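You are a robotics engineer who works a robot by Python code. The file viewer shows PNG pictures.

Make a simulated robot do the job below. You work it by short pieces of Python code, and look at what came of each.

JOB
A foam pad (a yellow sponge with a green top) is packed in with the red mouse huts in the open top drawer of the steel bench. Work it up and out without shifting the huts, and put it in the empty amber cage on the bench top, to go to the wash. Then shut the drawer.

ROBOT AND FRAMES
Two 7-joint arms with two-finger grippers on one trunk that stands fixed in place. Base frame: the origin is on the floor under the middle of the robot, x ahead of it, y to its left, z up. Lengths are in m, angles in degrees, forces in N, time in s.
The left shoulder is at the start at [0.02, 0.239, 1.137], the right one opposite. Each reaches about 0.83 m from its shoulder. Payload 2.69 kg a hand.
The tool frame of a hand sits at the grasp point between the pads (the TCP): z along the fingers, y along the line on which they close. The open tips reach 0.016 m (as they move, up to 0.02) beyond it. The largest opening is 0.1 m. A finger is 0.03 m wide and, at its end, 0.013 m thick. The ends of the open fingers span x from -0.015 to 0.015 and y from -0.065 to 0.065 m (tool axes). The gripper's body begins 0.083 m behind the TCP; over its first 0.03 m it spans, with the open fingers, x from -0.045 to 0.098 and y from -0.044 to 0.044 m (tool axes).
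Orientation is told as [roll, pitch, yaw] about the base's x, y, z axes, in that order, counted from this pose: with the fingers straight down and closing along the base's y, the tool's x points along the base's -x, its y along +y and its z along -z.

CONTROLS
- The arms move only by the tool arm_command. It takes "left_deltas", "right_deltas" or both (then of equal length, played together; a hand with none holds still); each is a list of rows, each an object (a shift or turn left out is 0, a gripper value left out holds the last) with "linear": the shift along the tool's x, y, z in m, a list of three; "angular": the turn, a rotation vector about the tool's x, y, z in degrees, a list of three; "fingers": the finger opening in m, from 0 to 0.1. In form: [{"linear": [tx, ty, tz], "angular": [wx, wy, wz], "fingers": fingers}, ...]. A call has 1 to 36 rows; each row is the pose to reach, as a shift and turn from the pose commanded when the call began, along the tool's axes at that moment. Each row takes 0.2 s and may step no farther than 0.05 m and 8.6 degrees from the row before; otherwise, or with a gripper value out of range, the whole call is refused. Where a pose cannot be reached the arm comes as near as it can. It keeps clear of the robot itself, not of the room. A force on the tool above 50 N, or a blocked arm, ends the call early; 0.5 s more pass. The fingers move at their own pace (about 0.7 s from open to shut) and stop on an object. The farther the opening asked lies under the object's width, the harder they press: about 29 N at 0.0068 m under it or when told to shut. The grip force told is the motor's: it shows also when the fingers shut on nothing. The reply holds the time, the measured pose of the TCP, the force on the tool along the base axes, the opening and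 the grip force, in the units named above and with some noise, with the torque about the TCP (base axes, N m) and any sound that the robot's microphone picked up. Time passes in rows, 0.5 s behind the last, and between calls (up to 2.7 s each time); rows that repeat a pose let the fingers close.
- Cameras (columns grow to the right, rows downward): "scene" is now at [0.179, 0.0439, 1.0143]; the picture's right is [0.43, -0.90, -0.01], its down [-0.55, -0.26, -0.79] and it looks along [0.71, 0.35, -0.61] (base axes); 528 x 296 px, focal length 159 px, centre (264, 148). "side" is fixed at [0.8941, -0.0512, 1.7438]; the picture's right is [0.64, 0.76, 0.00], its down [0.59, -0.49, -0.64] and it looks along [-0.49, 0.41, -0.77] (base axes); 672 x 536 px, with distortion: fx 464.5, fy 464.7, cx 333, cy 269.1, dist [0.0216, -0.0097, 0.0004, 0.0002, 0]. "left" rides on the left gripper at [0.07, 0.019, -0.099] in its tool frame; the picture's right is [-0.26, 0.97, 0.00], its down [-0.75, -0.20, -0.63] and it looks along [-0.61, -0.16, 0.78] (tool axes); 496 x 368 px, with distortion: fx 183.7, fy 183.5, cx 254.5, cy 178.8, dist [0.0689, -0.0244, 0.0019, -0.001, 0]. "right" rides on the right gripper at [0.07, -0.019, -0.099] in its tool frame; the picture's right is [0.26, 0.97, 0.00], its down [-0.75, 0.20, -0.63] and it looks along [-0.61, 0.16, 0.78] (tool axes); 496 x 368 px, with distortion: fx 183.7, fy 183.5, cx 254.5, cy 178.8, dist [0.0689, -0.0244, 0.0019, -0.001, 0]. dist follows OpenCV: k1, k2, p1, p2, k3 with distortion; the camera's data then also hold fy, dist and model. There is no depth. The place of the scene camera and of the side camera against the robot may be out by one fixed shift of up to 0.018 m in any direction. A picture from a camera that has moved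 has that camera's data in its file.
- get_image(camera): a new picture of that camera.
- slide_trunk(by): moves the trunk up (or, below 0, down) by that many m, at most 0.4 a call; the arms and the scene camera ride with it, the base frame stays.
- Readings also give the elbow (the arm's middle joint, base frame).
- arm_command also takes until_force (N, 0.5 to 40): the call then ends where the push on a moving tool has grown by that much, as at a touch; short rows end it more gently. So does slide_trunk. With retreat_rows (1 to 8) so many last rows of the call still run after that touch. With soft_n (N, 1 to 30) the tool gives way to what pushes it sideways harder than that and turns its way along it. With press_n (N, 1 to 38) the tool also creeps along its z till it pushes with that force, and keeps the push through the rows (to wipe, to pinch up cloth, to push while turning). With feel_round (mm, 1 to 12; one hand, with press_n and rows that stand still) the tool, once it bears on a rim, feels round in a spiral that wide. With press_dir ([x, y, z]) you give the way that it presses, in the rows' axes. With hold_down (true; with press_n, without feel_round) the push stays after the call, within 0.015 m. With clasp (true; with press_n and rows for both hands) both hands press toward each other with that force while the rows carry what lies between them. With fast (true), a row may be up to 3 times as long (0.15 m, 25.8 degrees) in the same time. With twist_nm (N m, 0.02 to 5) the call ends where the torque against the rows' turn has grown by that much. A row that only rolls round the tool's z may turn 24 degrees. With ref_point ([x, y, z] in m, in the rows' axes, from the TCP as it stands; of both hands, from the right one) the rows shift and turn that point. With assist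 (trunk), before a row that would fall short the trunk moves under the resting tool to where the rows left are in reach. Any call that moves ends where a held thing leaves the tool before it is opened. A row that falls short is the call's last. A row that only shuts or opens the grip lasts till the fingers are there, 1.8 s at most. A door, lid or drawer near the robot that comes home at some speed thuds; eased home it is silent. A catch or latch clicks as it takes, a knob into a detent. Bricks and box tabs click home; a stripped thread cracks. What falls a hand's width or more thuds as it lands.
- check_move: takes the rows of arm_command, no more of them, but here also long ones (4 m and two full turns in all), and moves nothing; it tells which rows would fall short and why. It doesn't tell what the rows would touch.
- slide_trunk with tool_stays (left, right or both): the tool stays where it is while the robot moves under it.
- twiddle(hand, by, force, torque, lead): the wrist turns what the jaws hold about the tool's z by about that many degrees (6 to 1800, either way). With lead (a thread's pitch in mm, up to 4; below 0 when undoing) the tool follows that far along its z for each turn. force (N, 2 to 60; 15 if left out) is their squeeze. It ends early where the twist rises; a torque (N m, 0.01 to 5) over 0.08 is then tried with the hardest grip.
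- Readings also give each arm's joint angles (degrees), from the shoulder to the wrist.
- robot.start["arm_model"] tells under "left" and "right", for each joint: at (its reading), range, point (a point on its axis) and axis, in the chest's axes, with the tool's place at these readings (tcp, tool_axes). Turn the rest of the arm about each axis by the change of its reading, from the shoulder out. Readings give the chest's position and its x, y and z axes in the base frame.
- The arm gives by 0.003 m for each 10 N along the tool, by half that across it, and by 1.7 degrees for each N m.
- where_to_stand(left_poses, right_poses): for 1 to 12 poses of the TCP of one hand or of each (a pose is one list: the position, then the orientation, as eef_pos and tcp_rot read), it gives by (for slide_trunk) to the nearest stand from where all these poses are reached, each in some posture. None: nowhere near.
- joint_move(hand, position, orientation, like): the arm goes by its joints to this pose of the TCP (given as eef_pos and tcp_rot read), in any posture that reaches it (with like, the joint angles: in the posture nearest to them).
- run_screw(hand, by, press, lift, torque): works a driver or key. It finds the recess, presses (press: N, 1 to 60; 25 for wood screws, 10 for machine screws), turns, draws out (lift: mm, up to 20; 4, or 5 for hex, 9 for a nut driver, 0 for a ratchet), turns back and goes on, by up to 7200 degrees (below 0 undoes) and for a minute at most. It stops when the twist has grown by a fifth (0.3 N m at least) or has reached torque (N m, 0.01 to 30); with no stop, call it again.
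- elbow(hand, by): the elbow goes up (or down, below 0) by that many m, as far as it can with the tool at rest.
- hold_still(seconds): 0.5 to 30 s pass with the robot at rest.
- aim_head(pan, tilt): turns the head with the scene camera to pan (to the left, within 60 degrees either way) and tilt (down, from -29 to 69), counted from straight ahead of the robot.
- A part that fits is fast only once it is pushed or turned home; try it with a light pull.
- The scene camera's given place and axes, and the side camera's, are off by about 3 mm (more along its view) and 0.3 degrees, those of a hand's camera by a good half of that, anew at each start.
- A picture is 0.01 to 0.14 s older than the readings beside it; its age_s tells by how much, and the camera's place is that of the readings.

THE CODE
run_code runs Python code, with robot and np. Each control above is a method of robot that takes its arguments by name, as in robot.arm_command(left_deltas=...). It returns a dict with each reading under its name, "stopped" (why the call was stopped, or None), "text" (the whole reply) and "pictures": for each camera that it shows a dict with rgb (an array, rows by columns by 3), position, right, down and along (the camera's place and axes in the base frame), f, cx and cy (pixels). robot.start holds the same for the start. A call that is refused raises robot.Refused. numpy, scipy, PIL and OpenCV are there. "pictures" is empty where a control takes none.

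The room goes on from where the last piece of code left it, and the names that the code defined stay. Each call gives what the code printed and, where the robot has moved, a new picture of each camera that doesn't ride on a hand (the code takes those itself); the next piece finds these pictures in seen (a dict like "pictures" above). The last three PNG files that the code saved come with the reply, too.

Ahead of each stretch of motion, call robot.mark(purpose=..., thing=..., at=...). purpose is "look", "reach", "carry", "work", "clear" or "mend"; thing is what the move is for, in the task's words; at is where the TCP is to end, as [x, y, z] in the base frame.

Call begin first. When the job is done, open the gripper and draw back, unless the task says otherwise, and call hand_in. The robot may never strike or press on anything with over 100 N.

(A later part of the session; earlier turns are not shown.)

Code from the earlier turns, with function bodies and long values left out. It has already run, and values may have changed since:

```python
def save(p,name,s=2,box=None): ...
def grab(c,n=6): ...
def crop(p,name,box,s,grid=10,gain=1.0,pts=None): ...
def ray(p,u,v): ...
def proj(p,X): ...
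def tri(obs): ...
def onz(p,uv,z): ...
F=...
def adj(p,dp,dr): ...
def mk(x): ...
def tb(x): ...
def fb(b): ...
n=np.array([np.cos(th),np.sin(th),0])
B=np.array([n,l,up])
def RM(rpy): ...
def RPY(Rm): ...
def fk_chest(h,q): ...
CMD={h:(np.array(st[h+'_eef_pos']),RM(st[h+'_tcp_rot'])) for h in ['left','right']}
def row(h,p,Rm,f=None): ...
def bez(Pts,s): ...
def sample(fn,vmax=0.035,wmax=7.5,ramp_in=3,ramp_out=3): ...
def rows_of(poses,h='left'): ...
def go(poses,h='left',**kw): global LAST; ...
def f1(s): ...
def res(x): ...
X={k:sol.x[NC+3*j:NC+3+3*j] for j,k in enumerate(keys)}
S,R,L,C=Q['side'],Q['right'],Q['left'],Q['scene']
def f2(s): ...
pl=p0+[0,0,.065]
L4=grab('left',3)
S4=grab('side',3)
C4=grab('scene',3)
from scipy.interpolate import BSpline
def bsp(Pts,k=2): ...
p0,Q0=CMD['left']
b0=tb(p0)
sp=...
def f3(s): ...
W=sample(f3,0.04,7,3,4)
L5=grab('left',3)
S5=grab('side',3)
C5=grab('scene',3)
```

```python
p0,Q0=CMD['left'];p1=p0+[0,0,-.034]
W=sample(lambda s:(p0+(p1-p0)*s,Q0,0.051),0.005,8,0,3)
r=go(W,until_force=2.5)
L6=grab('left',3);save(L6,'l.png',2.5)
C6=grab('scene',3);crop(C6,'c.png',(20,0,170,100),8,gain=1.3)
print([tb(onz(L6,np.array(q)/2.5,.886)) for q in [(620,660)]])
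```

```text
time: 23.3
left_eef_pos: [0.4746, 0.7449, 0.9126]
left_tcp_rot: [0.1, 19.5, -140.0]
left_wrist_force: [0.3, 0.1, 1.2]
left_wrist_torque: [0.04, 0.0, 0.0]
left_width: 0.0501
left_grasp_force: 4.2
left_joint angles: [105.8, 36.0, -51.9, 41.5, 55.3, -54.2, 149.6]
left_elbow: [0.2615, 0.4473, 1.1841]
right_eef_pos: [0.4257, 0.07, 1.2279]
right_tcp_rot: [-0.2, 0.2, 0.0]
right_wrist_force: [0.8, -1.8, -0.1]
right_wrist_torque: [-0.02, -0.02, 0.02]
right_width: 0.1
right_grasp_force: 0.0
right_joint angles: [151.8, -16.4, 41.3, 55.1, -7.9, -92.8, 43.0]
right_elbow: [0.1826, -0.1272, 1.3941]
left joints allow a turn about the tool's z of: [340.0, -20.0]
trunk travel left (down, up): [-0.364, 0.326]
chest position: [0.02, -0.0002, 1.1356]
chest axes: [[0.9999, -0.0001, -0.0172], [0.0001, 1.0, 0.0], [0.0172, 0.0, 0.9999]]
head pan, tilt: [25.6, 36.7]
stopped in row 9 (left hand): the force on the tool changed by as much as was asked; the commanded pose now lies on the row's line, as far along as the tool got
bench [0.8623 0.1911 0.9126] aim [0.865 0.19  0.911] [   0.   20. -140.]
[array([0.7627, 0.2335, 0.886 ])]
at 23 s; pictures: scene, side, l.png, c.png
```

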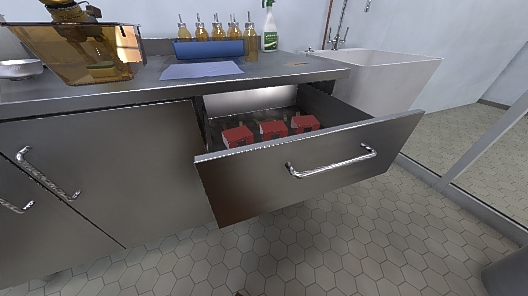

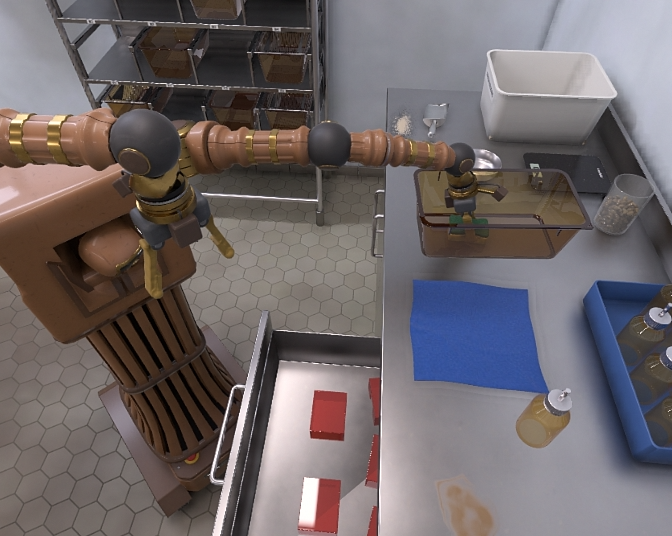

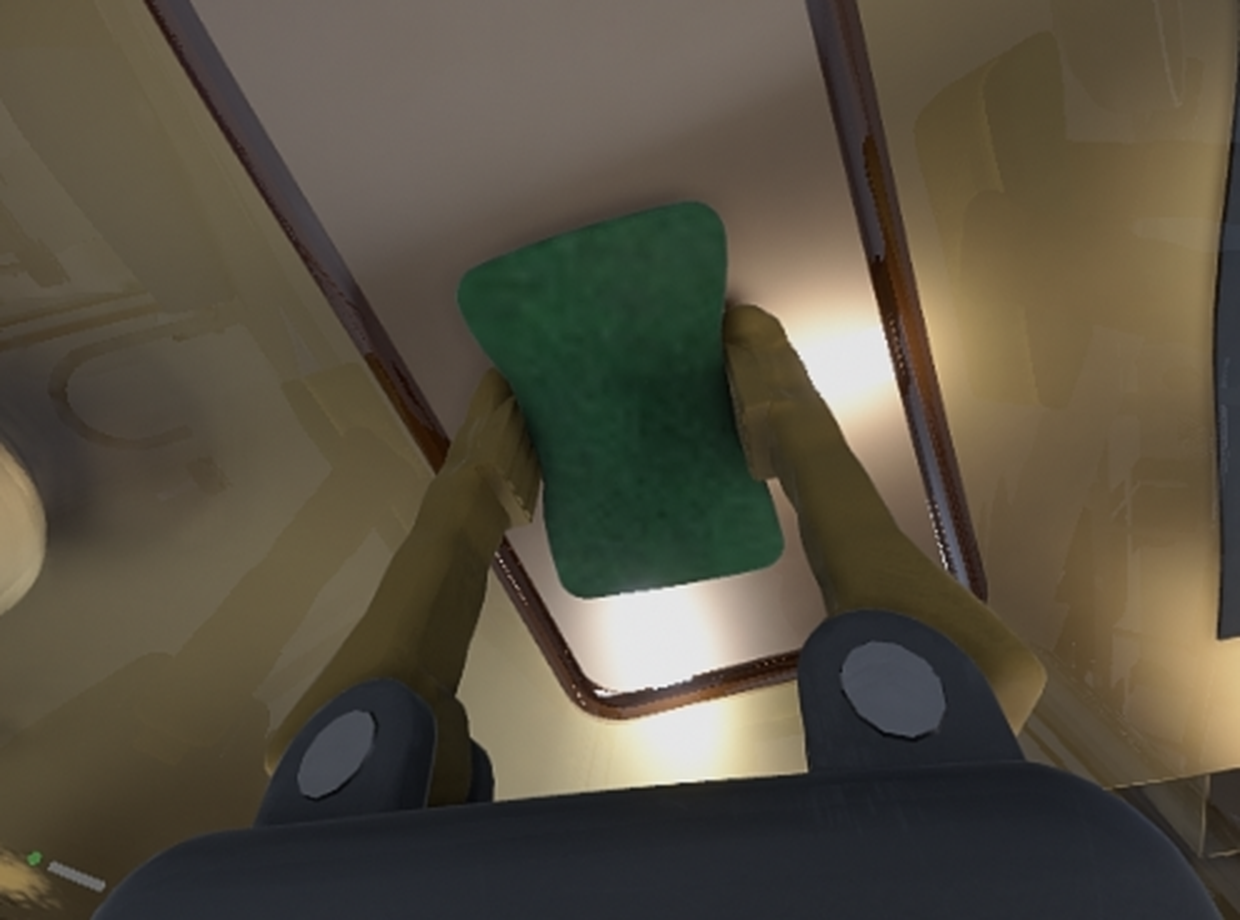

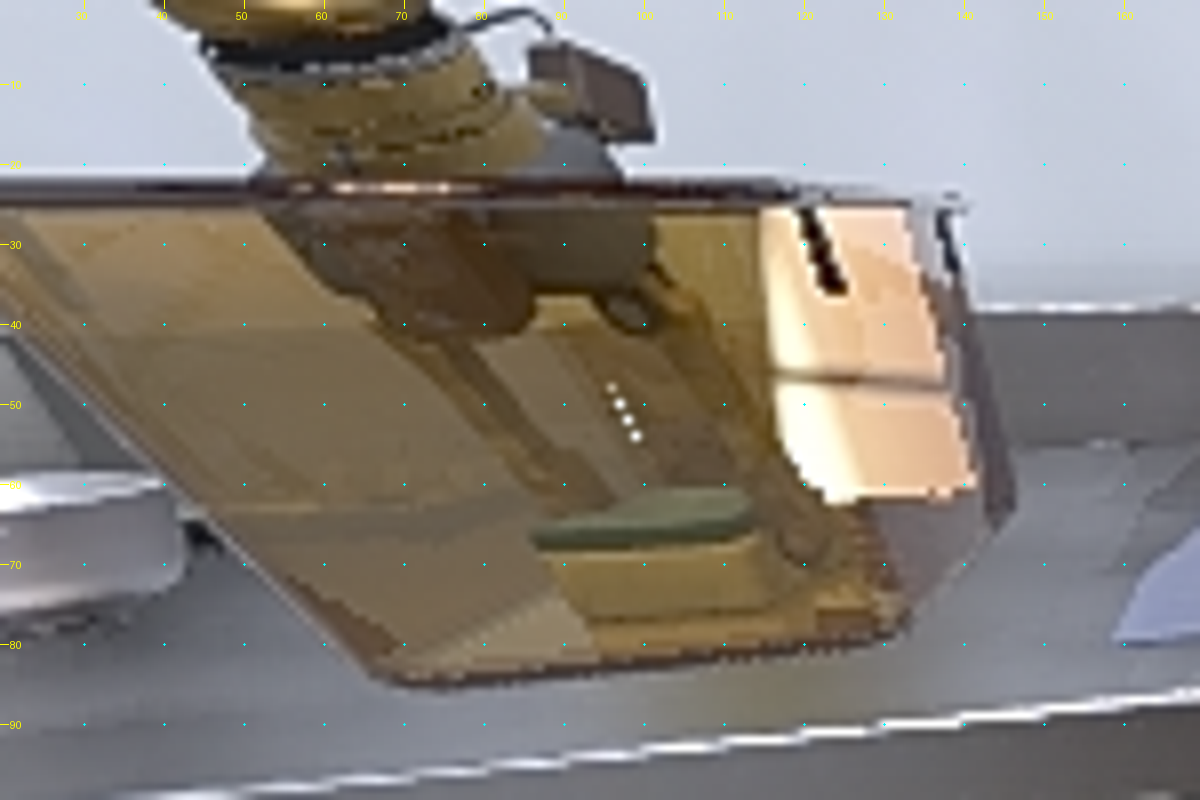

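```python
def vline(obs):
    A=[];b=[]
    for p,uv in obs:
        o,d=ray(p,*uv);o=tb(o);d=tb(d);m=np.array([-d[1],d[0]]);m/=np.linalg.norm(m);A.append(m);b.append(m@o[:2])
    return np.linalg.lstsq(np.array(A),np.array(b),rcond=None)[0]
print('door edge',vline([(C,(190.5,100)),(L,(277,77.5)),(L,(292.5,110)),(R,(353.5,119.5))]))
print('door edge',vline([(L,(277,77.5)),(L,(292.5,110)),(R,(353.5,119.5))]))
p0,Q0=CMD['left'];b0=tb(p0);o0=RPY(Q0)
sp=bsp([list(b0)+[o0[1],o0[2]%360],[.855,.191,.99,20,220],[.82,.185,1.10,24,218],[.58,.04,1.07,38,208],[.33,-.17,.93,52,202],[.32,-.28,.83,55,202],[.335,-.29,.81,55,202]])
def f4(s):
    v=sp(s);return (fb(v[:3]),RM([o0[0]*(1-s),v[3],v[4]]),0.085 if s<.45 else 0.0)
W0=[(p0,Q0,0.068),(p0,Q0,0.085)]
W=sample(f4,0.045,7,3,3)
RP=W[-1][1]
print(len(W),robot.check_move(left_deltas=rows_of(W+[(fb([nn,-.29,.81]),RP,0) for nn in [.45,.56,.67]]))['text'])
for w in W: print(tb(w[0]),RPY(w[1]).round(1),w[2])
```

```text
door edge [ 0.6655 -0.0455]
door edge [ 0.6663 -0.0462]
25 left hand would fall short: row 14, 15, 16, 17, 18, 19, 20, 21, 22, 23, 24, 25, 26, 27, 28 (row 14: the arm would meet the robot's body; short by 0.032 m and 2.0 degrees; another posture of the arm reaches the last pose; with assist the robot looks for a place from which the rows are in reach)
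[0.8612 0.1911 0.9235] [   0.1   19.6 -140. ] 0.085
[0.8586 0.1909 0.9453] [   0.1   19.8 -140. ] 0.085
[0.8537 0.1904 0.9778] [   0.1   20.3 -140.2] 0.085
[0.8445 0.1891 1.0206] [   0.1   21.2 -140.6] 0.085
[0.8291 0.1852 1.061 ] [   0.1   22.8 -141.4] 0.085
[0.7955 0.1682 1.0822] [   0.1   25.2 -143. ] 0.085
[0.7578 0.1468 1.088 ] [   0.1   27.6 -144.6] 0.085
[0.72   0.1245 1.0871] [   0.1   29.8 -146.2] 0.085
[0.6828 0.1019 1.0826] [   0.1   32.  -147.7] 0.085
[0.6463 0.0786 1.0756] [   0.1   34.1 -149.1] 0.085
[0.6108 0.0546 1.0664] [   0.1   36.2 -150.4] 0.0
[0.5762 0.03   1.0554] [   0.    38.1 -151.6] 0.0
[0.5425 0.005  1.0425] [   0.    40.1 -152.6] 0.0
[ 0.5098 -0.0203  1.0282] [   0.    41.9 -153.6] 0.0
[ 0.4779 -0.046   1.0124] [   0.    43.7 -154.4] 0.0
[ 0.4469 -0.0719  0.9954] [   0.    45.5 -155.2] 0.0
[ 0.4169 -0.0984  0.9774] [   0.    47.2 -155.9] 0.0
[ 0.3886 -0.1257  0.9582] [   0.    48.8 -156.6] 0.0
[ 0.3626 -0.1543  0.9374] [   0.    50.5 -157.2] 0.0
[ 0.3407 -0.1844  0.9143] [   0.    52.  -157.7] 0.0
[ 0.3265 -0.2162  0.8879] [   0.    53.2 -158. ] 0.0
[ 0.3238 -0.2483  0.8582] [   0.    54.1 -158. ] 0.0
[ 0.3254 -0.2712  0.8348] [   0.    54.7 -158. ] 0.0
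[ 0.3302 -0.2848  0.8183] [   0.    54.9 -158. ] 0.0
[ 0.335 -0.29   0.81 ] [   0.   55. -158.] 0.0
at 23 s; pictures: scene, side
```

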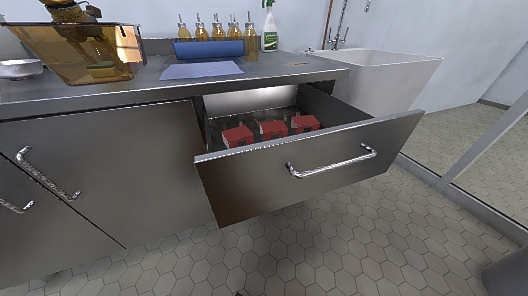

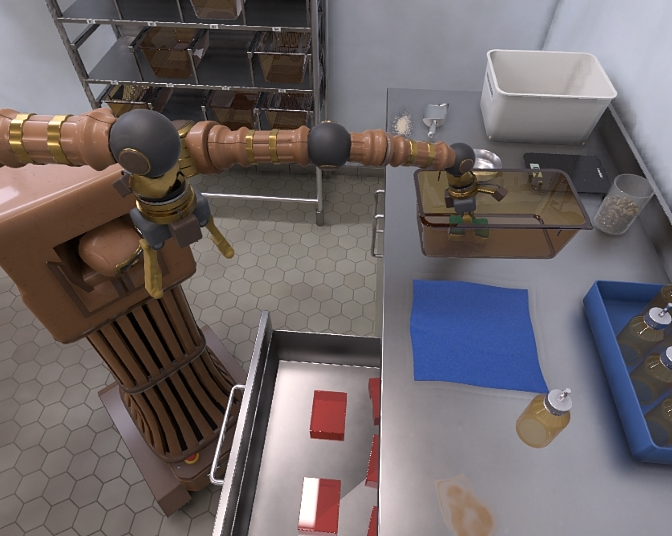

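```python
def mkpath(cp):
    sp=bsp([list(b0)+[o0[0],o0[1],o0[2]%360],[.855,.191,.99,0,20,220],[.82,.18,1.10,0,21,216]]+cp)
    def f(s):
        v=sp(s);return (fb(v[:3]),RM(v[3:]),0.085 if s<.45 else 0.0)
    return sample(f,0.045,7.5,3,3)
cands={}
for le in [-.32,-.37]:
  for yw in [200,215]:
    cands['panel',le,yw]=[[.64,0,1.07,0,22,200],[.54,-.2,.94,0,28,195],[.40,le,.885,0,42,yw],[.32,le,.86,0,55,yw],[.335,le,.81,0,58,yw]]
  for ro in [40]:
    for sg in [1,-1]:
      Rm=RM([sg*ro,15,135])
      if tb(Rm[:,2])[0]>0: cands['handle',le,sg*ro]=[[.64,0,1.07,0,20,185],[.54,-.2,.94,sg*8,18,155],[.40,le+.02,.885,sg*25,15,138],[.28,le+.01,.86,sg*ro,15,135],[.305,le,.808,sg*ro,15,135]]
for k,cp in cands.items():
    W=mkpath(cp);e=tb(W[-1][0])
    ex=[(fb([nn,e[1],.81]),W[-1][1],0) for nn in [.45,.56,.66]] if k[0]=='panel' else [(fb([nn,e[1],.78]),W[-1][1],0) for nn in [.328,.45,.56,.64]]
    print(k,len(W),robot.check_move(left_deltas=rows_of(W+ex))['text'])
```

```text
('panel', -0.32, 200) 25 every row is in reach
('panel', -0.32, 215) 25 left hand would fall short: row 18, 19, 20 (row 18: the arm would meet the robot's body; short by 0.028 m and 2.0 degrees; another posture of the arm reaches the last pose; with assist the robot looks for a place from which the rows are in reach)
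('handle', -0.32, -40) 26 left hand would fall short: row 19, 20, 21, 22, 23, 24, 25, 26, 27, 28, 29, 30 (row 19: the arm would meet the other arm; short by 0.022 m and 2.0 degrees; another posture of the arm reaches the last pose; with assist the robot looks for a place from which the rows are in reach)
('panel', -0.37, 200) 26 left hand would fall short: row 19, 20, 21, 22, 23, 24, 25, 26, 27 (row 19: the arm would meet the robot's body; short by 0.044 m and 2.0 degrees; another posture of the arm reaches the last pose; with assist the robot looks for a place from which the rows are in reach)
('panel', -0.37, 215) 26 left hand would fall short: row 18, 19, 20, 21, 22, 23, 24, 25 (row 18: the arm would meet the robot's body; short by 0.04 m and 3.0 degrees; another posture of the arm reaches the last pose; with assist the robot looks for a place from which the rows are in reach)
('handle', -0.37, -40) 26 left hand would fall short: row 18, 19, 20, 21, 22, 23, 24, 25, 26, 27, 28, 29, 30 (row 18: the arm would meet the other arm; short by 0.011 m and 1.0 degrees; another posture of the arm reaches the last pose; with assist the robot looks for a place from which the rows are in reach)
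at 23 s; pictures: scene, side
```

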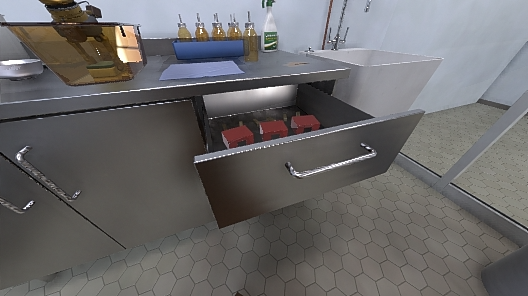

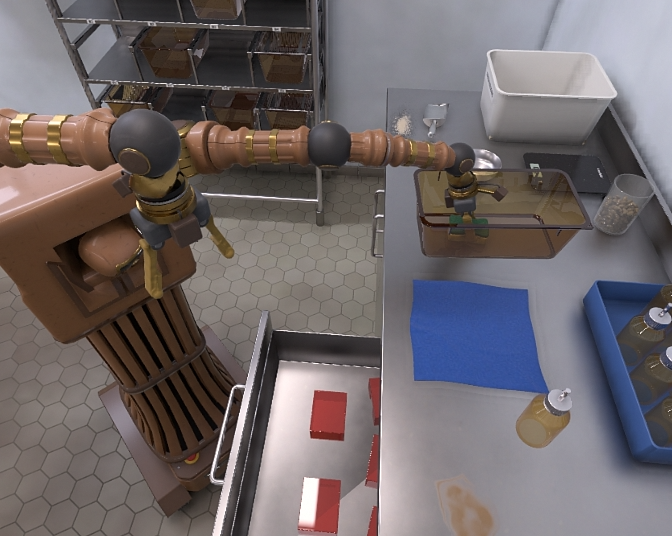

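```python
def onn(p,uv,nn):
    o,d=ray(p,*uv);o=tb(o);d=tb(d);return o+d*(nn-o[0])/d[0]
print('bench edge',onn(C,(300,73),.648),onn(C,(300,82.5),.648),onn(C,(220,93.5),.648))
def cloud(w):
    pts=[]
    for s in [-1,1]:
        for t in np.linspace(0,1,12):
            z=.003-.078*t;yi=w/2*(1-t)+.025*t;yo=(w/2+.015)*(1-t)+.052*t
            for x in [-.015,0,.015]:
                for y in [yi,yo]:pts.append([x,s*y,z])
        for a in np.linspace(0,np.pi,9):
            for y in [w/2,w/2+.012]:pts.append([.015*np.cos(a),s*y,.005+.015*np.sin(a)])
    for x in np.linspace(-.045,.045,5):
        for y in np.linspace(-.05,.05,5):
            for z in [-.083,-.11,-.14,-.18]:pts.append([x,y,z])
    for x in [.06,.098]:
        for y in [0,.044]:
            for z in [-.083,-.13]:pts.append([x,y,z])
    return np.array(pts)
def bd(pts,lo,hi): return np.linalg.norm(np.maximum(0,np.maximum(np.array(lo)-pts,pts-np.array(hi))),axis=1).min()
def clear(w,dn=0):
    pts=(cloud(w[2])@w[1].T+w[0])@B.T
    cage=min(bd(pts,[.71,.08,.88],[.735,.29,1.015]),bd(pts,[.71,.08,.88],[1.09,.108,1.015]),bd(pts,[.71,.272,.88],[1.09,.30,1.015]))
    return np.array([bd(pts,[.369+dn,-.595,.615],[.385+dn,-.05,.836]),bd(pts,[.323+dn,-.42,.775],[.335+dn,-.22,.787]),bd(pts,[.648,-.6,.843],[1.3,1.,.885]),cage])
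for le,yw,pi in [(-.30,190,60),(-.30,195,60),(-.32,190,60),(-.28,192,60)]:
  for dn in [0,-.015,-.03]:
    cp=[[.64+dn,0,1.07,0,22,200],[.54+dn,-.19,.945,0,28,192],[.40+dn,le,.895,0,42,yw],[.315+dn,le,.87,0,pi-4,yw],[.33+dn,le,.81,0,pi,yw]]
    W=mkpath(cp);ex=[(fb([nn,le,.81]),RM([0,pi+6*t,yw+15*t]),0) for nn,t in [(.44,.33),(.55,.66),(.66,1)]]
    print(le,yw,pi,dn,robot.check_move(left_deltas=rows_of(W+ex))['text'][:150],np.min([clear(w) for w in W],0))
print(clear((fb([.646,-.3,.81]),RM([0,66,205]),0),.297),clear((fb([.349,-.3,.81]),RM([0,60,190]),0),0))
```

```text
bench edge [ 0.648  -0.3971  0.8835] [ 0.648  -0.4016  0.8531] [ 0.648  -0.1311  0.8477]
-0.3 190 60 0 every row is in reach [0.0164 0.0056 0.0189 0.0225]
-0.3 190 60 -0.015 every row is in reach [0.0314 0.0056 0.019  0.0225]
-0.3 190 60 -0.03 every row is in reach [0.036  0.01   0.0186 0.022 ]
-0.3 195 60 0 every row is in reach [0.0164 0.0056 0.0189 0.0225]
-0.3 195 60 -0.015 every row is in reach [0.0314 0.0056 0.019  0.0225]
-0.3 195 60 -0.03 every row is in reach [0.0361 0.0101 0.0186 0.022 ]
-0.32 190 60 0 every row is in reach [0.0164 0.0056 0.019  0.0225]
-0.32 190 60 -0.015 every row is in reach [0.0314 0.0056 0.0186 0.022 ]
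-0.32 190 60 -0.03 every row is in reach [0.036  0.01   0.0187 0.0223]
-0.28 192 60 0 every row is in reach [0.0164 0.0056 0.0188 0.0223]
-0.28 192 60 -0.015 every row is in reach [0.0314 0.0056 0.0189 0.0225]
-0.28 192 60 -0.03 every row is in reach [0.0362 0.01   0.019  0.0225]
[0.     0.0099 0.0122 0.3281] [0.     0.0086 0.2785 0.4853]
at 23 s; pictures: scene, side
```

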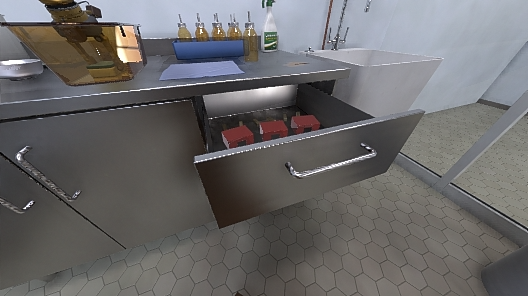

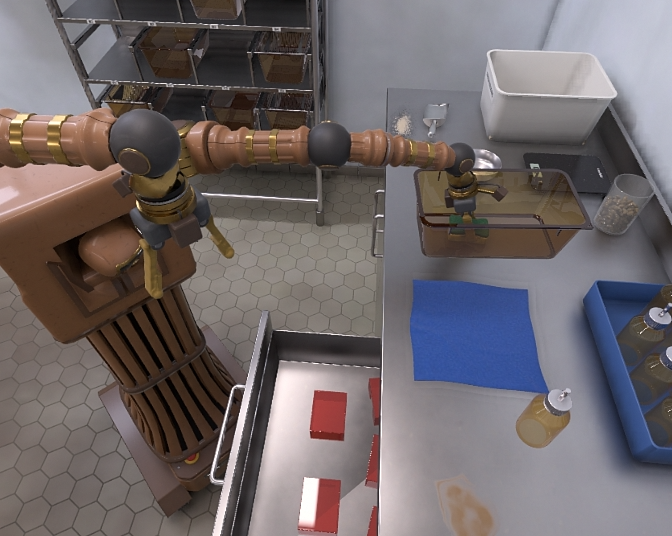

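```python
p0,Q0=CMD['left'];b0=tb(p0)
p1=fb([.835,.19,1.07])
W=[(p0,Q0,0.067),(p0,Q0,0.085),(p0+[0,0,.002],Q0,0.085)]+sample(lambda s:(bez([p0+[0,0,.002],fb([.858,.191,1.0]),p1],s),Q0,0.085),0.035,7,4,1)
print(robot.check_move(left_deltas=rows_of(W))['text'],np.min([clear(w) for w in W],0))
robot.mark(purpose='clear',thing='foam pad in the amber cage',at=[float(a) for a in p1])
r=go(W)
L7=grab('left',3);save(L7,'l.png',2)
S7=grab('side',3);crop(S7,'b.png',(270,380,390,536),6,gain=1.3,pts=[proj(S,X[k]) for k in F])
p0,Q0=CMD['left'];b0=tb(p0);o0=RPY(Q0)
def mkpath(cp):
    sp=bsp([list(b0)+[o0[0],o0[1],o0[2]%360],[.79,.15,1.10,0,21,215]]+cp)
    def f(s):
        v=sp(s);return (fb(v[:3]),RM(v[3:]),0.085 if s<.3 else 0.0)
    return sample(f,0.045,7.5,2,3)
W=mkpath([[.64,0,1.065,0,22,202],[.535,-.19,.95,0,28,194],[.39,-.30,.90,0,42,195],[.305,-.30,.875,0,56,195],[.325,-.30,.825,0,60,195]])
print(len(W),robot.check_move(left_deltas=rows_of(W+[(fb([nn,-.3,.815]),RM([0,60+5*t,195+10*t]),0) for nn,t in [(.35,0),(.44,.33),(.55,.66),(.665,1)]]))['text'],np.min([clear(w) for w in W],0))
```

```text
every row is in reach [0.4702 0.6133 0.0078 0.0225]
time: 26.9
left_eef_pos: [0.4555, 0.7238, 1.0695]
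left_tcp_rot: [0.4, 19.6, -140.0]
left_wrist_force: [0.2, 0.2, 0.2]
left_wrist_torque: [0.02, 0.04, 0.0]
left_width: 0.0848
left_grasp_force: 0.1
left_joint angles: [127.0, 28.1, -62.9, 51.2, 47.0, -63.8, 150.2]
left_elbow: [0.248, 0.4126, 1.2894]
right_eef_pos: [0.4258, 0.0702, 1.2278]
right_tcp_rot: [-0.2, 0.2, 0.0]
right_wrist_force: [0.2, -0.3, 0.3]
right_wrist_torque: [-0.01, 0.0, -0.01]
right_width: 0.1
right_grasp_force: 0.1
right_joint angles: [151.8, -16.4, 41.3, 55.1, -7.9, -92.8, 43.0]
right_elbow: [0.1826, -0.1272, 1.3941]
left joints allow a turn about the tool's z of: [360.0, -20.0]
trunk travel left (down, up): [-0.364, 0.326]
chest position: [0.0201, -0.0001, 1.1356]
chest axes: [[0.9999, 0.0, -0.0173], [0.0, 1.0, -0.0001], [0.0173, 0.0001, 0.9999]]
head pan, tilt: [25.6, 36.7]
bench [0.8339 0.1897 1.0695] aim [0.835 0.19  1.07 ] [   0.1   19.5 -140. ]
21 every row is in reach [0.0214 0.0206 0.1077 0.0383]
at 27 s; pictures: scene, side, l.png, b.png
```

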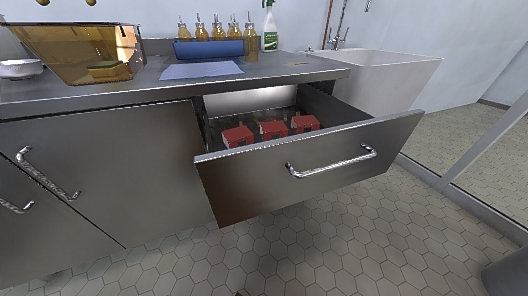

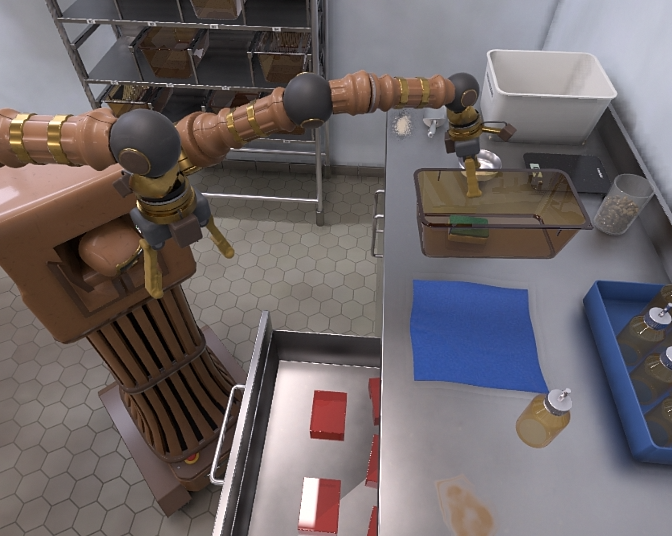

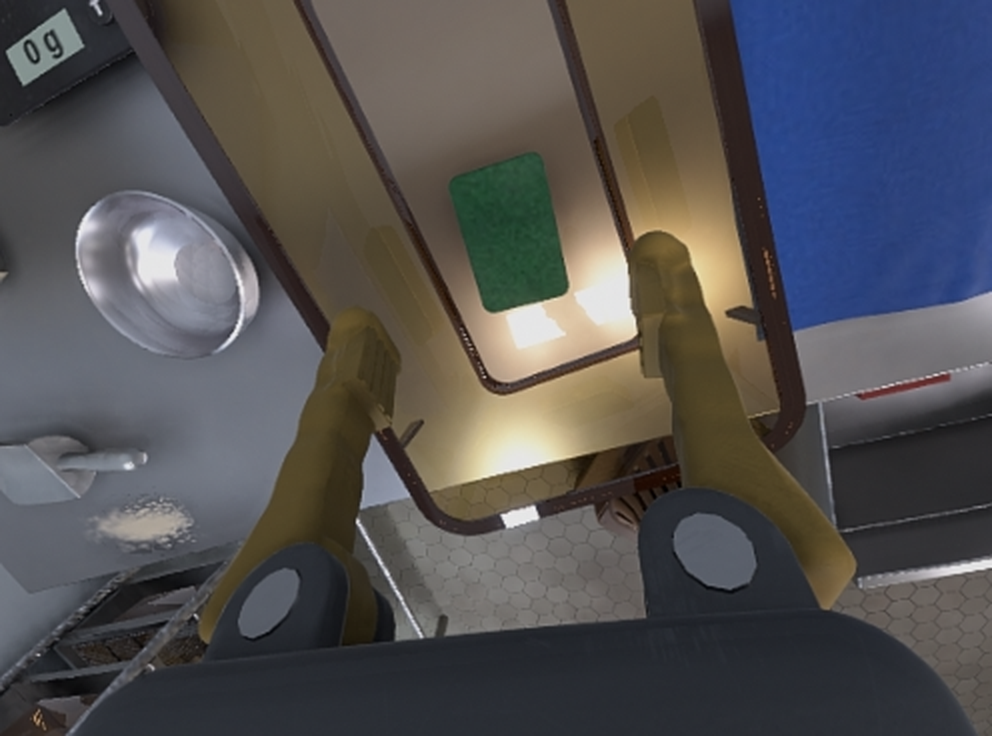

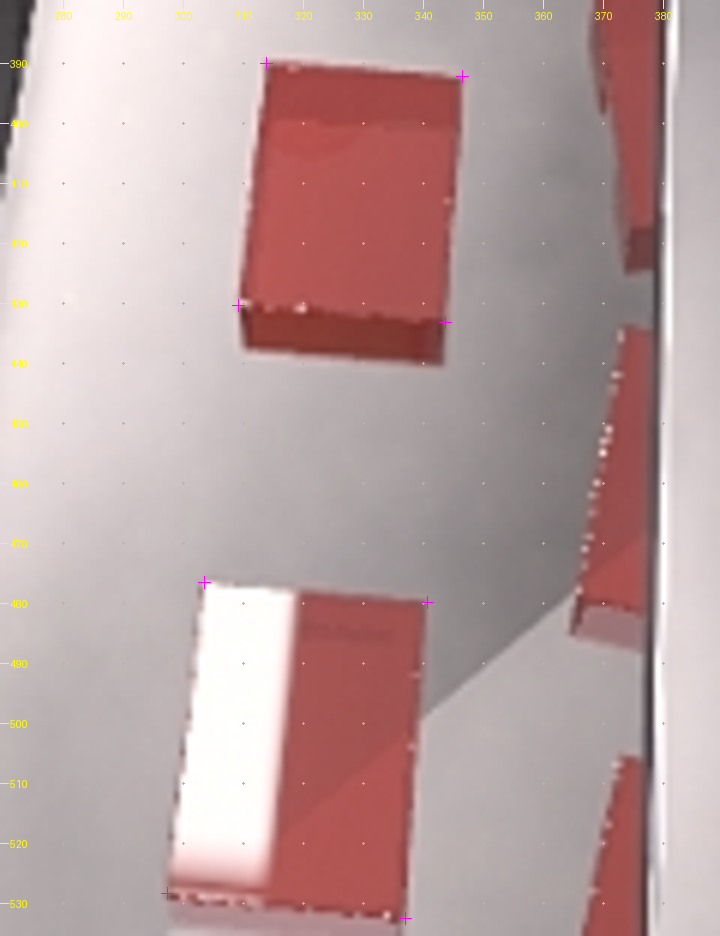

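```python
robot.mark(purpose='reach',thing='top drawer front',at=[float(a) for a in W[-1][0]])
r=go(W)
L8=grab('left',3);save(L8,'l.png',2)
S8=grab('side',3);crop(S8,'b.png',(150,340,300,500),6,gain=1.3)
```

```text
time: 31.8
left_eef_pos: [0.4433, 0.0171, 0.8216]
left_tcp_rot: [-0.7, 60.5, -165.4]
left_wrist_force: [0.0, -0.1, 0.3]
left_wrist_torque: [0.03, 0.0, -0.01]
left_width: 0.0
left_grasp_force: 27.2
left_joint angles: [100.2, -15.8, 39.5, 107.7, 46.2, 90.1, 156.4]
left_elbow: [0.3253, 0.134, 1.1641]
right_eef_pos: [0.4257, 0.0701, 1.2279]
right_tcp_rot: [-0.2, 0.2, 0.0]
right_wrist_force: [-0.1, 0.2, -0.2]
right_wrist_torque: [0.0, -0.02, -0.02]
right_width: 0.1
right_grasp_force: 0.0
right_joint angles: [151.8, -16.4, 41.3, 55.1, -7.9, -92.7, 43.0]
right_elbow: [0.1826, -0.1272, 1.3941]
left joints allow a turn about the tool's z of: [20.0, -110.0]
trunk travel left (down, up): [-0.364, 0.326]
chest position: [0.02, -0.0002, 1.1358]
chest axes: [[0.9999, -0.0001, -0.0173], [0.0001, 1.0, 0.0], [0.0173, 0.0, 0.9999]]
head pan, tilt: [25.6, 36.7]
bench [ 0.3256 -0.3014  0.8216] aim [ 0.325 -0.3    0.825] [   0.   60. -165.]
at 32 s; pictures: scene, side, l.png, b.png
```

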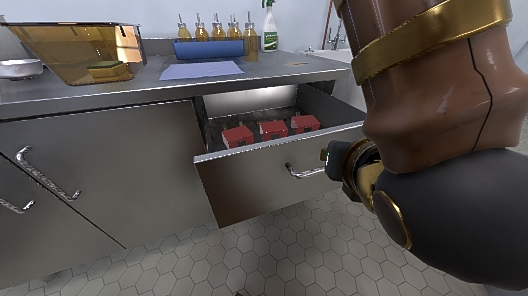

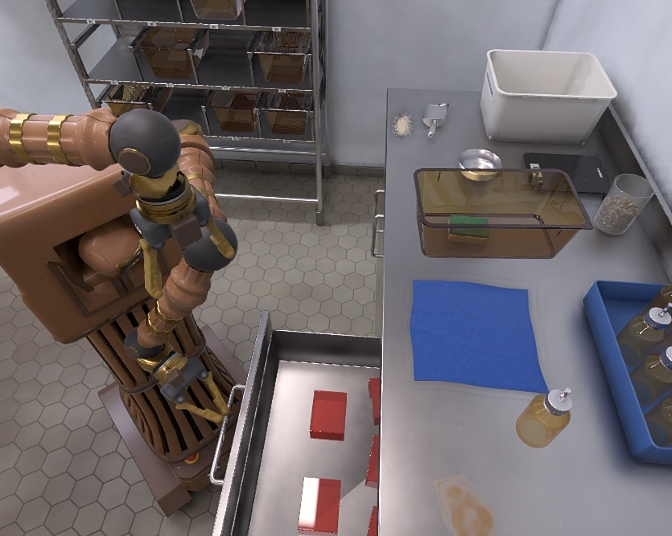

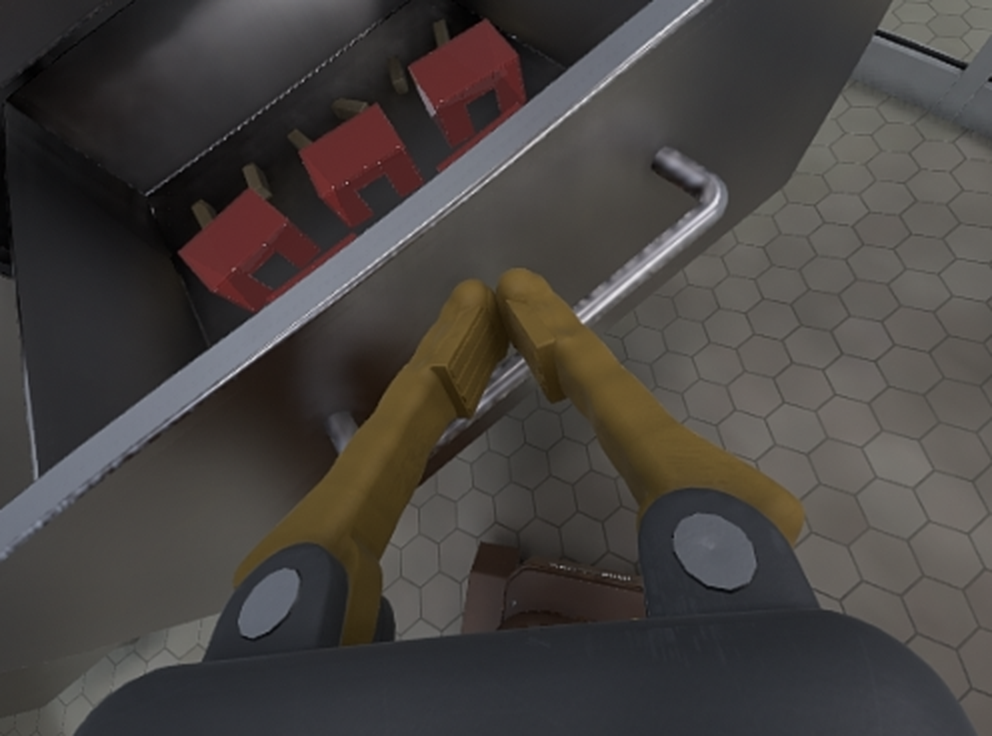

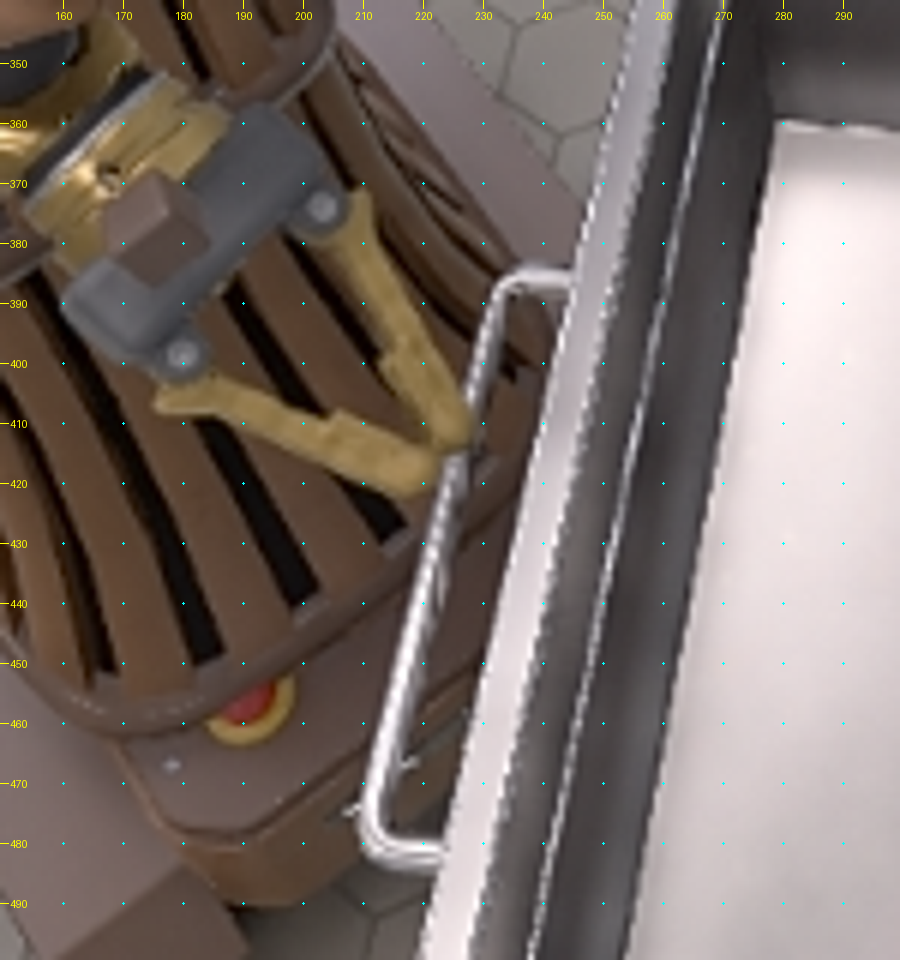

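```python
p0,Q0=CMD['left'];b0=tb(p0)
def f5(s):
    nn=b0[0]+(.615-b0[0])*s;k=min(1,(nn-b0[0])/.02);t=max(0,(nn-.36)/(.615-.36))
    return (fb([nn,-.30,b0[2]+(.816-b0[2])*k]),RM([0,60+5*t,195+10*t]),0.0)
W=sample(f5,lambda s:float(np.interp(s,[0,.11,.3,1],[.006,.006,.015,.015])),5,0,3)
ck=robot.check_move(left_deltas=rows_of(W))['text'];print(len(W),ck)
if ck.startswith('every'):
    robot.mark(purpose='work',thing='shut the top drawer',at=[float(a) for a in fb([.647,-.30,.815])])
    r=go(W)
    L9=grab('left',3);save(L9,'l.png',2)
    C9=grab('scene',3);crop(C9,'c.png',(160,40,370,190),6,gain=1.3)
```

```text
27 every row is in reach
time: 37.5
left_eef_pos: [0.6477, 0.2201, 0.8131]
left_tcp_rot: [-0.7, 65.3, -156.0]
left_wrist_force: [-1.3, -2.4, -1.5]
left_wrist_torque: [0.0, -0.01, -0.01]
left_width: 0.0
left_grasp_force: 27.7
left_joint angles: [96.0, 9.4, 30.8, 81.4, 30.5, 65.5, 141.9]
left_elbow: [0.3462, 0.2735, 1.1452]
right_eef_pos: [0.4258, 0.0699, 1.2279]
right_tcp_rot: [-0.2, 0.2, 0.0]
right_wrist_force: [0.3, 0.7, -0.3]
right_wrist_torque: [0.01, 0.0, 0.0]
right_width: 0.1
right_grasp_force: 0.0
right_joint angles: [151.8, -16.5, 41.2, 55.1, -7.8, -92.8, 42.9]
right_elbow: [0.1826, -0.1272, 1.3941]
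left joints allow a turn about the tool's z of: [140.0, -100.0]
trunk travel left (down, up): [-0.364, 0.326]
chest position: [0.0201, -0.0004, 1.1355]
chest axes: [[0.9998, 0.0, -0.0173], [0.0, 1.0, 0.0001], [0.0173, -0.0001, 0.9998]]
head pan, tilt: [25.6, 36.7]
bench [ 0.6136 -0.3024  0.8131] aim [ 0.615 -0.3    0.816] [   0.   65. -155.]
at 38 s; pictures: scene, side, l.png, c.png
```

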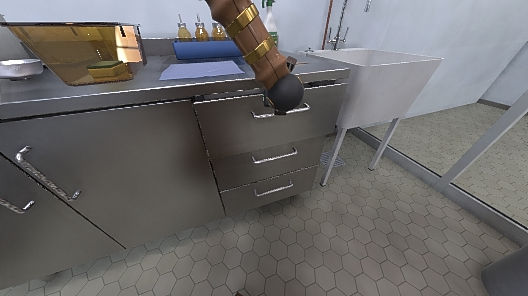

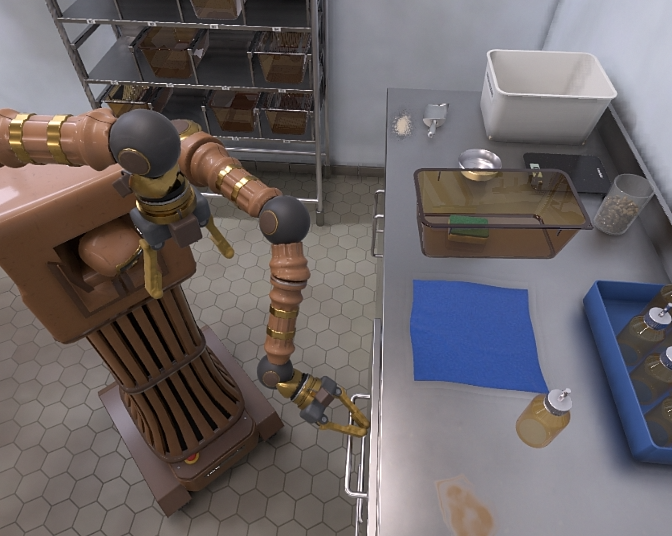

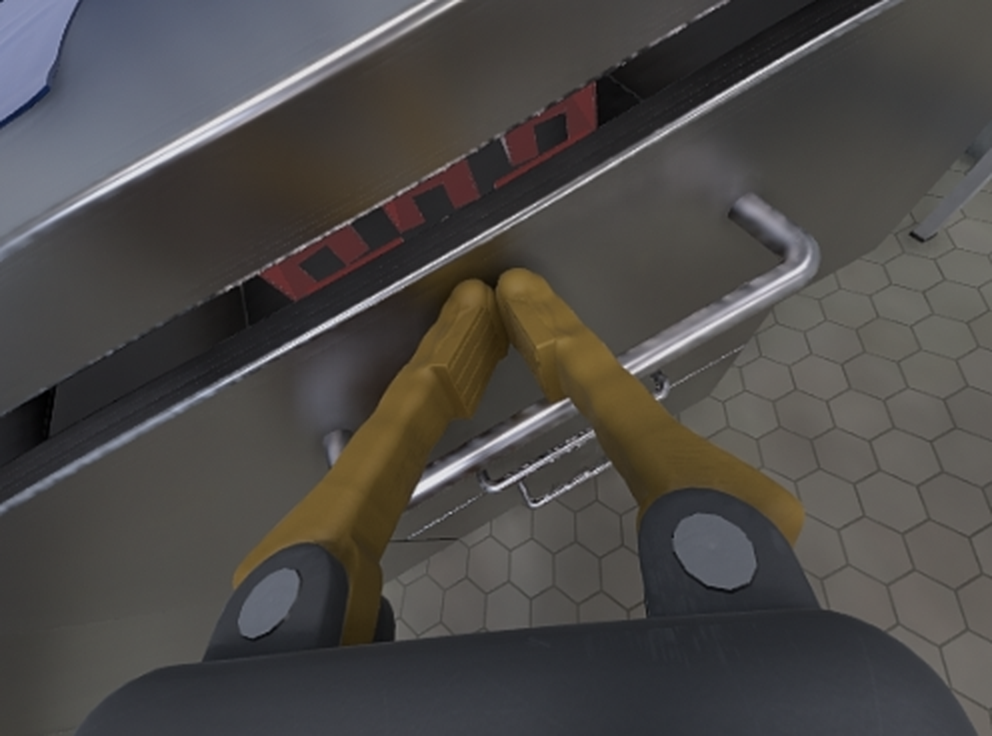

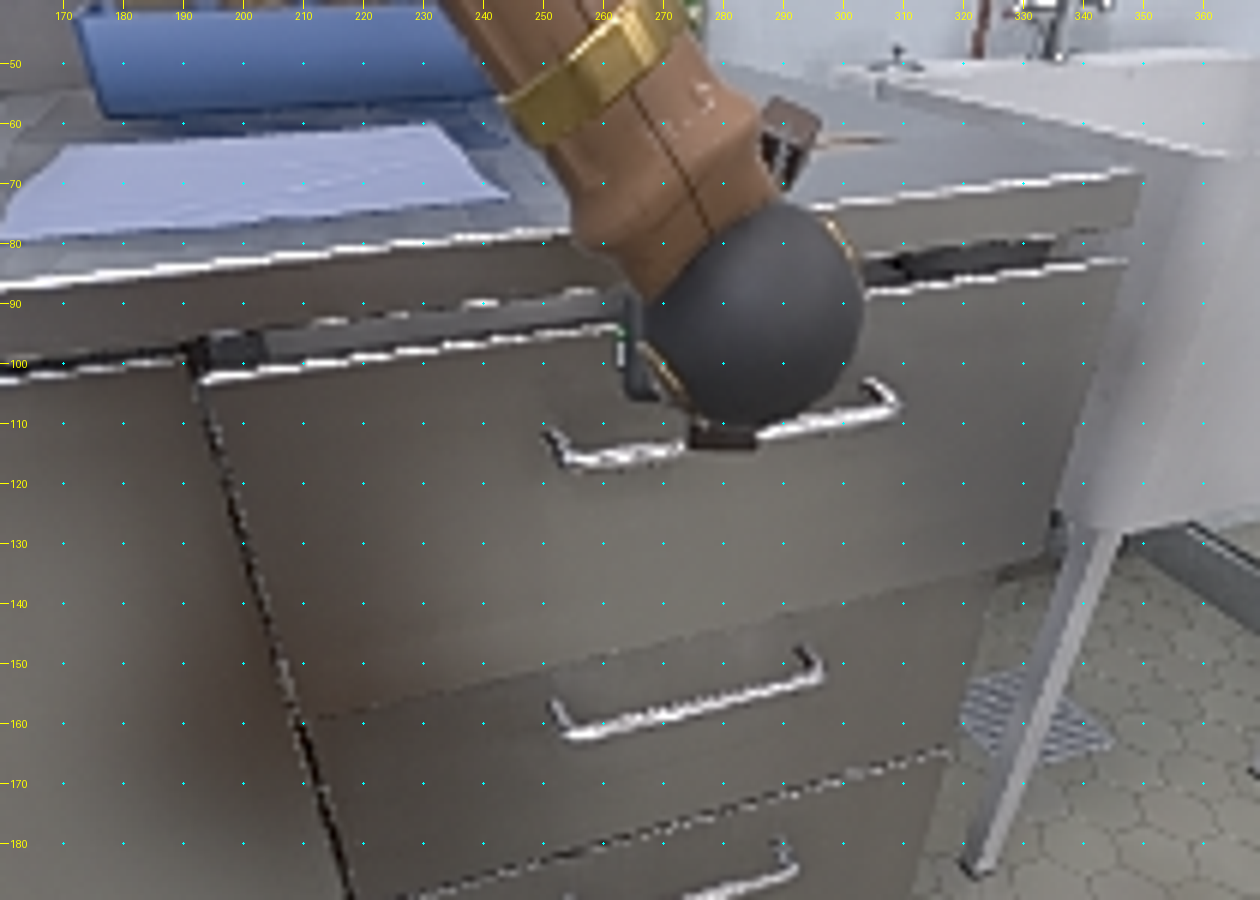

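```python
p0,Q0=CMD['left'];p1=p0+n*.048
W=sample(lambda s:(p0+(p1-p0)*s,Q0,0.0),lambda s:float(np.interp(s,[0,.35,.55,1],[.005,.005,.0025,.0025])),5,1,0)
r=go(W,until_force=9)
L10=grab('left',3);save(L10,'l.png',2)
C10=grab('scene',3);crop(C10,'c.png',(160,60,370,220),6,gain=1.3)
S10=grab('side',3);crop(S10,'b.png',(300,370,410,536),6,gain=1.3)
```

```text
time: 41.0
left_eef_pos: [0.6724, 0.2477, 0.8137]
left_tcp_rot: [-0.6, 65.4, -155.8]
left_wrist_force: [-1.2, -1.1, 0.8]
left_wrist_torque: [0.04, -0.01, 0.02]
left_width: 0.0
left_grasp_force: 26.9
left_joint angles: [95.0, 11.2, 30.2, 75.8, 29.6, 60.2, 139.8]
left_elbow: [0.3374, 0.2864, 1.1375]
right_eef_pos: [0.4256, 0.07, 1.2279]
right_tcp_rot: [-0.2, 0.2, 0.0]
right_wrist_force: [-0.1, 0.7, 0.3]
right_wrist_torque: [-0.01, 0.0, -0.02]
right_width: 0.1
right_grasp_force: 0.1
right_joint angles: [151.8, -16.5, 41.2, 55.1, -7.8, -92.8, 42.9]
right_elbow: [0.1826, -0.1272, 1.3941]
left joints allow a turn about the tool's z of: [150.0, -100.0]
trunk travel left (down, up): [-0.363, 0.327]
chest position: [0.0199, -0.0004, 1.1355]
chest axes: [[0.9999, 0.0, -0.0171], [0.0, 1.0, 0.0001], [0.0171, -0.0001, 0.9999]]
head pan, tilt: [25.6, 36.7]
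heard: thud
stopped in row 15 (left hand): the force on the tool changed by as much as was asked; the commanded pose now lies on the row's line, as far along as the tool got
bench [ 0.6506 -0.3003  0.8137] aim [ 0.663 -0.3    0.816] [   0.   65. -155.]
at 41 s; pictures: scene, side, l.png, c.png, b.png
```

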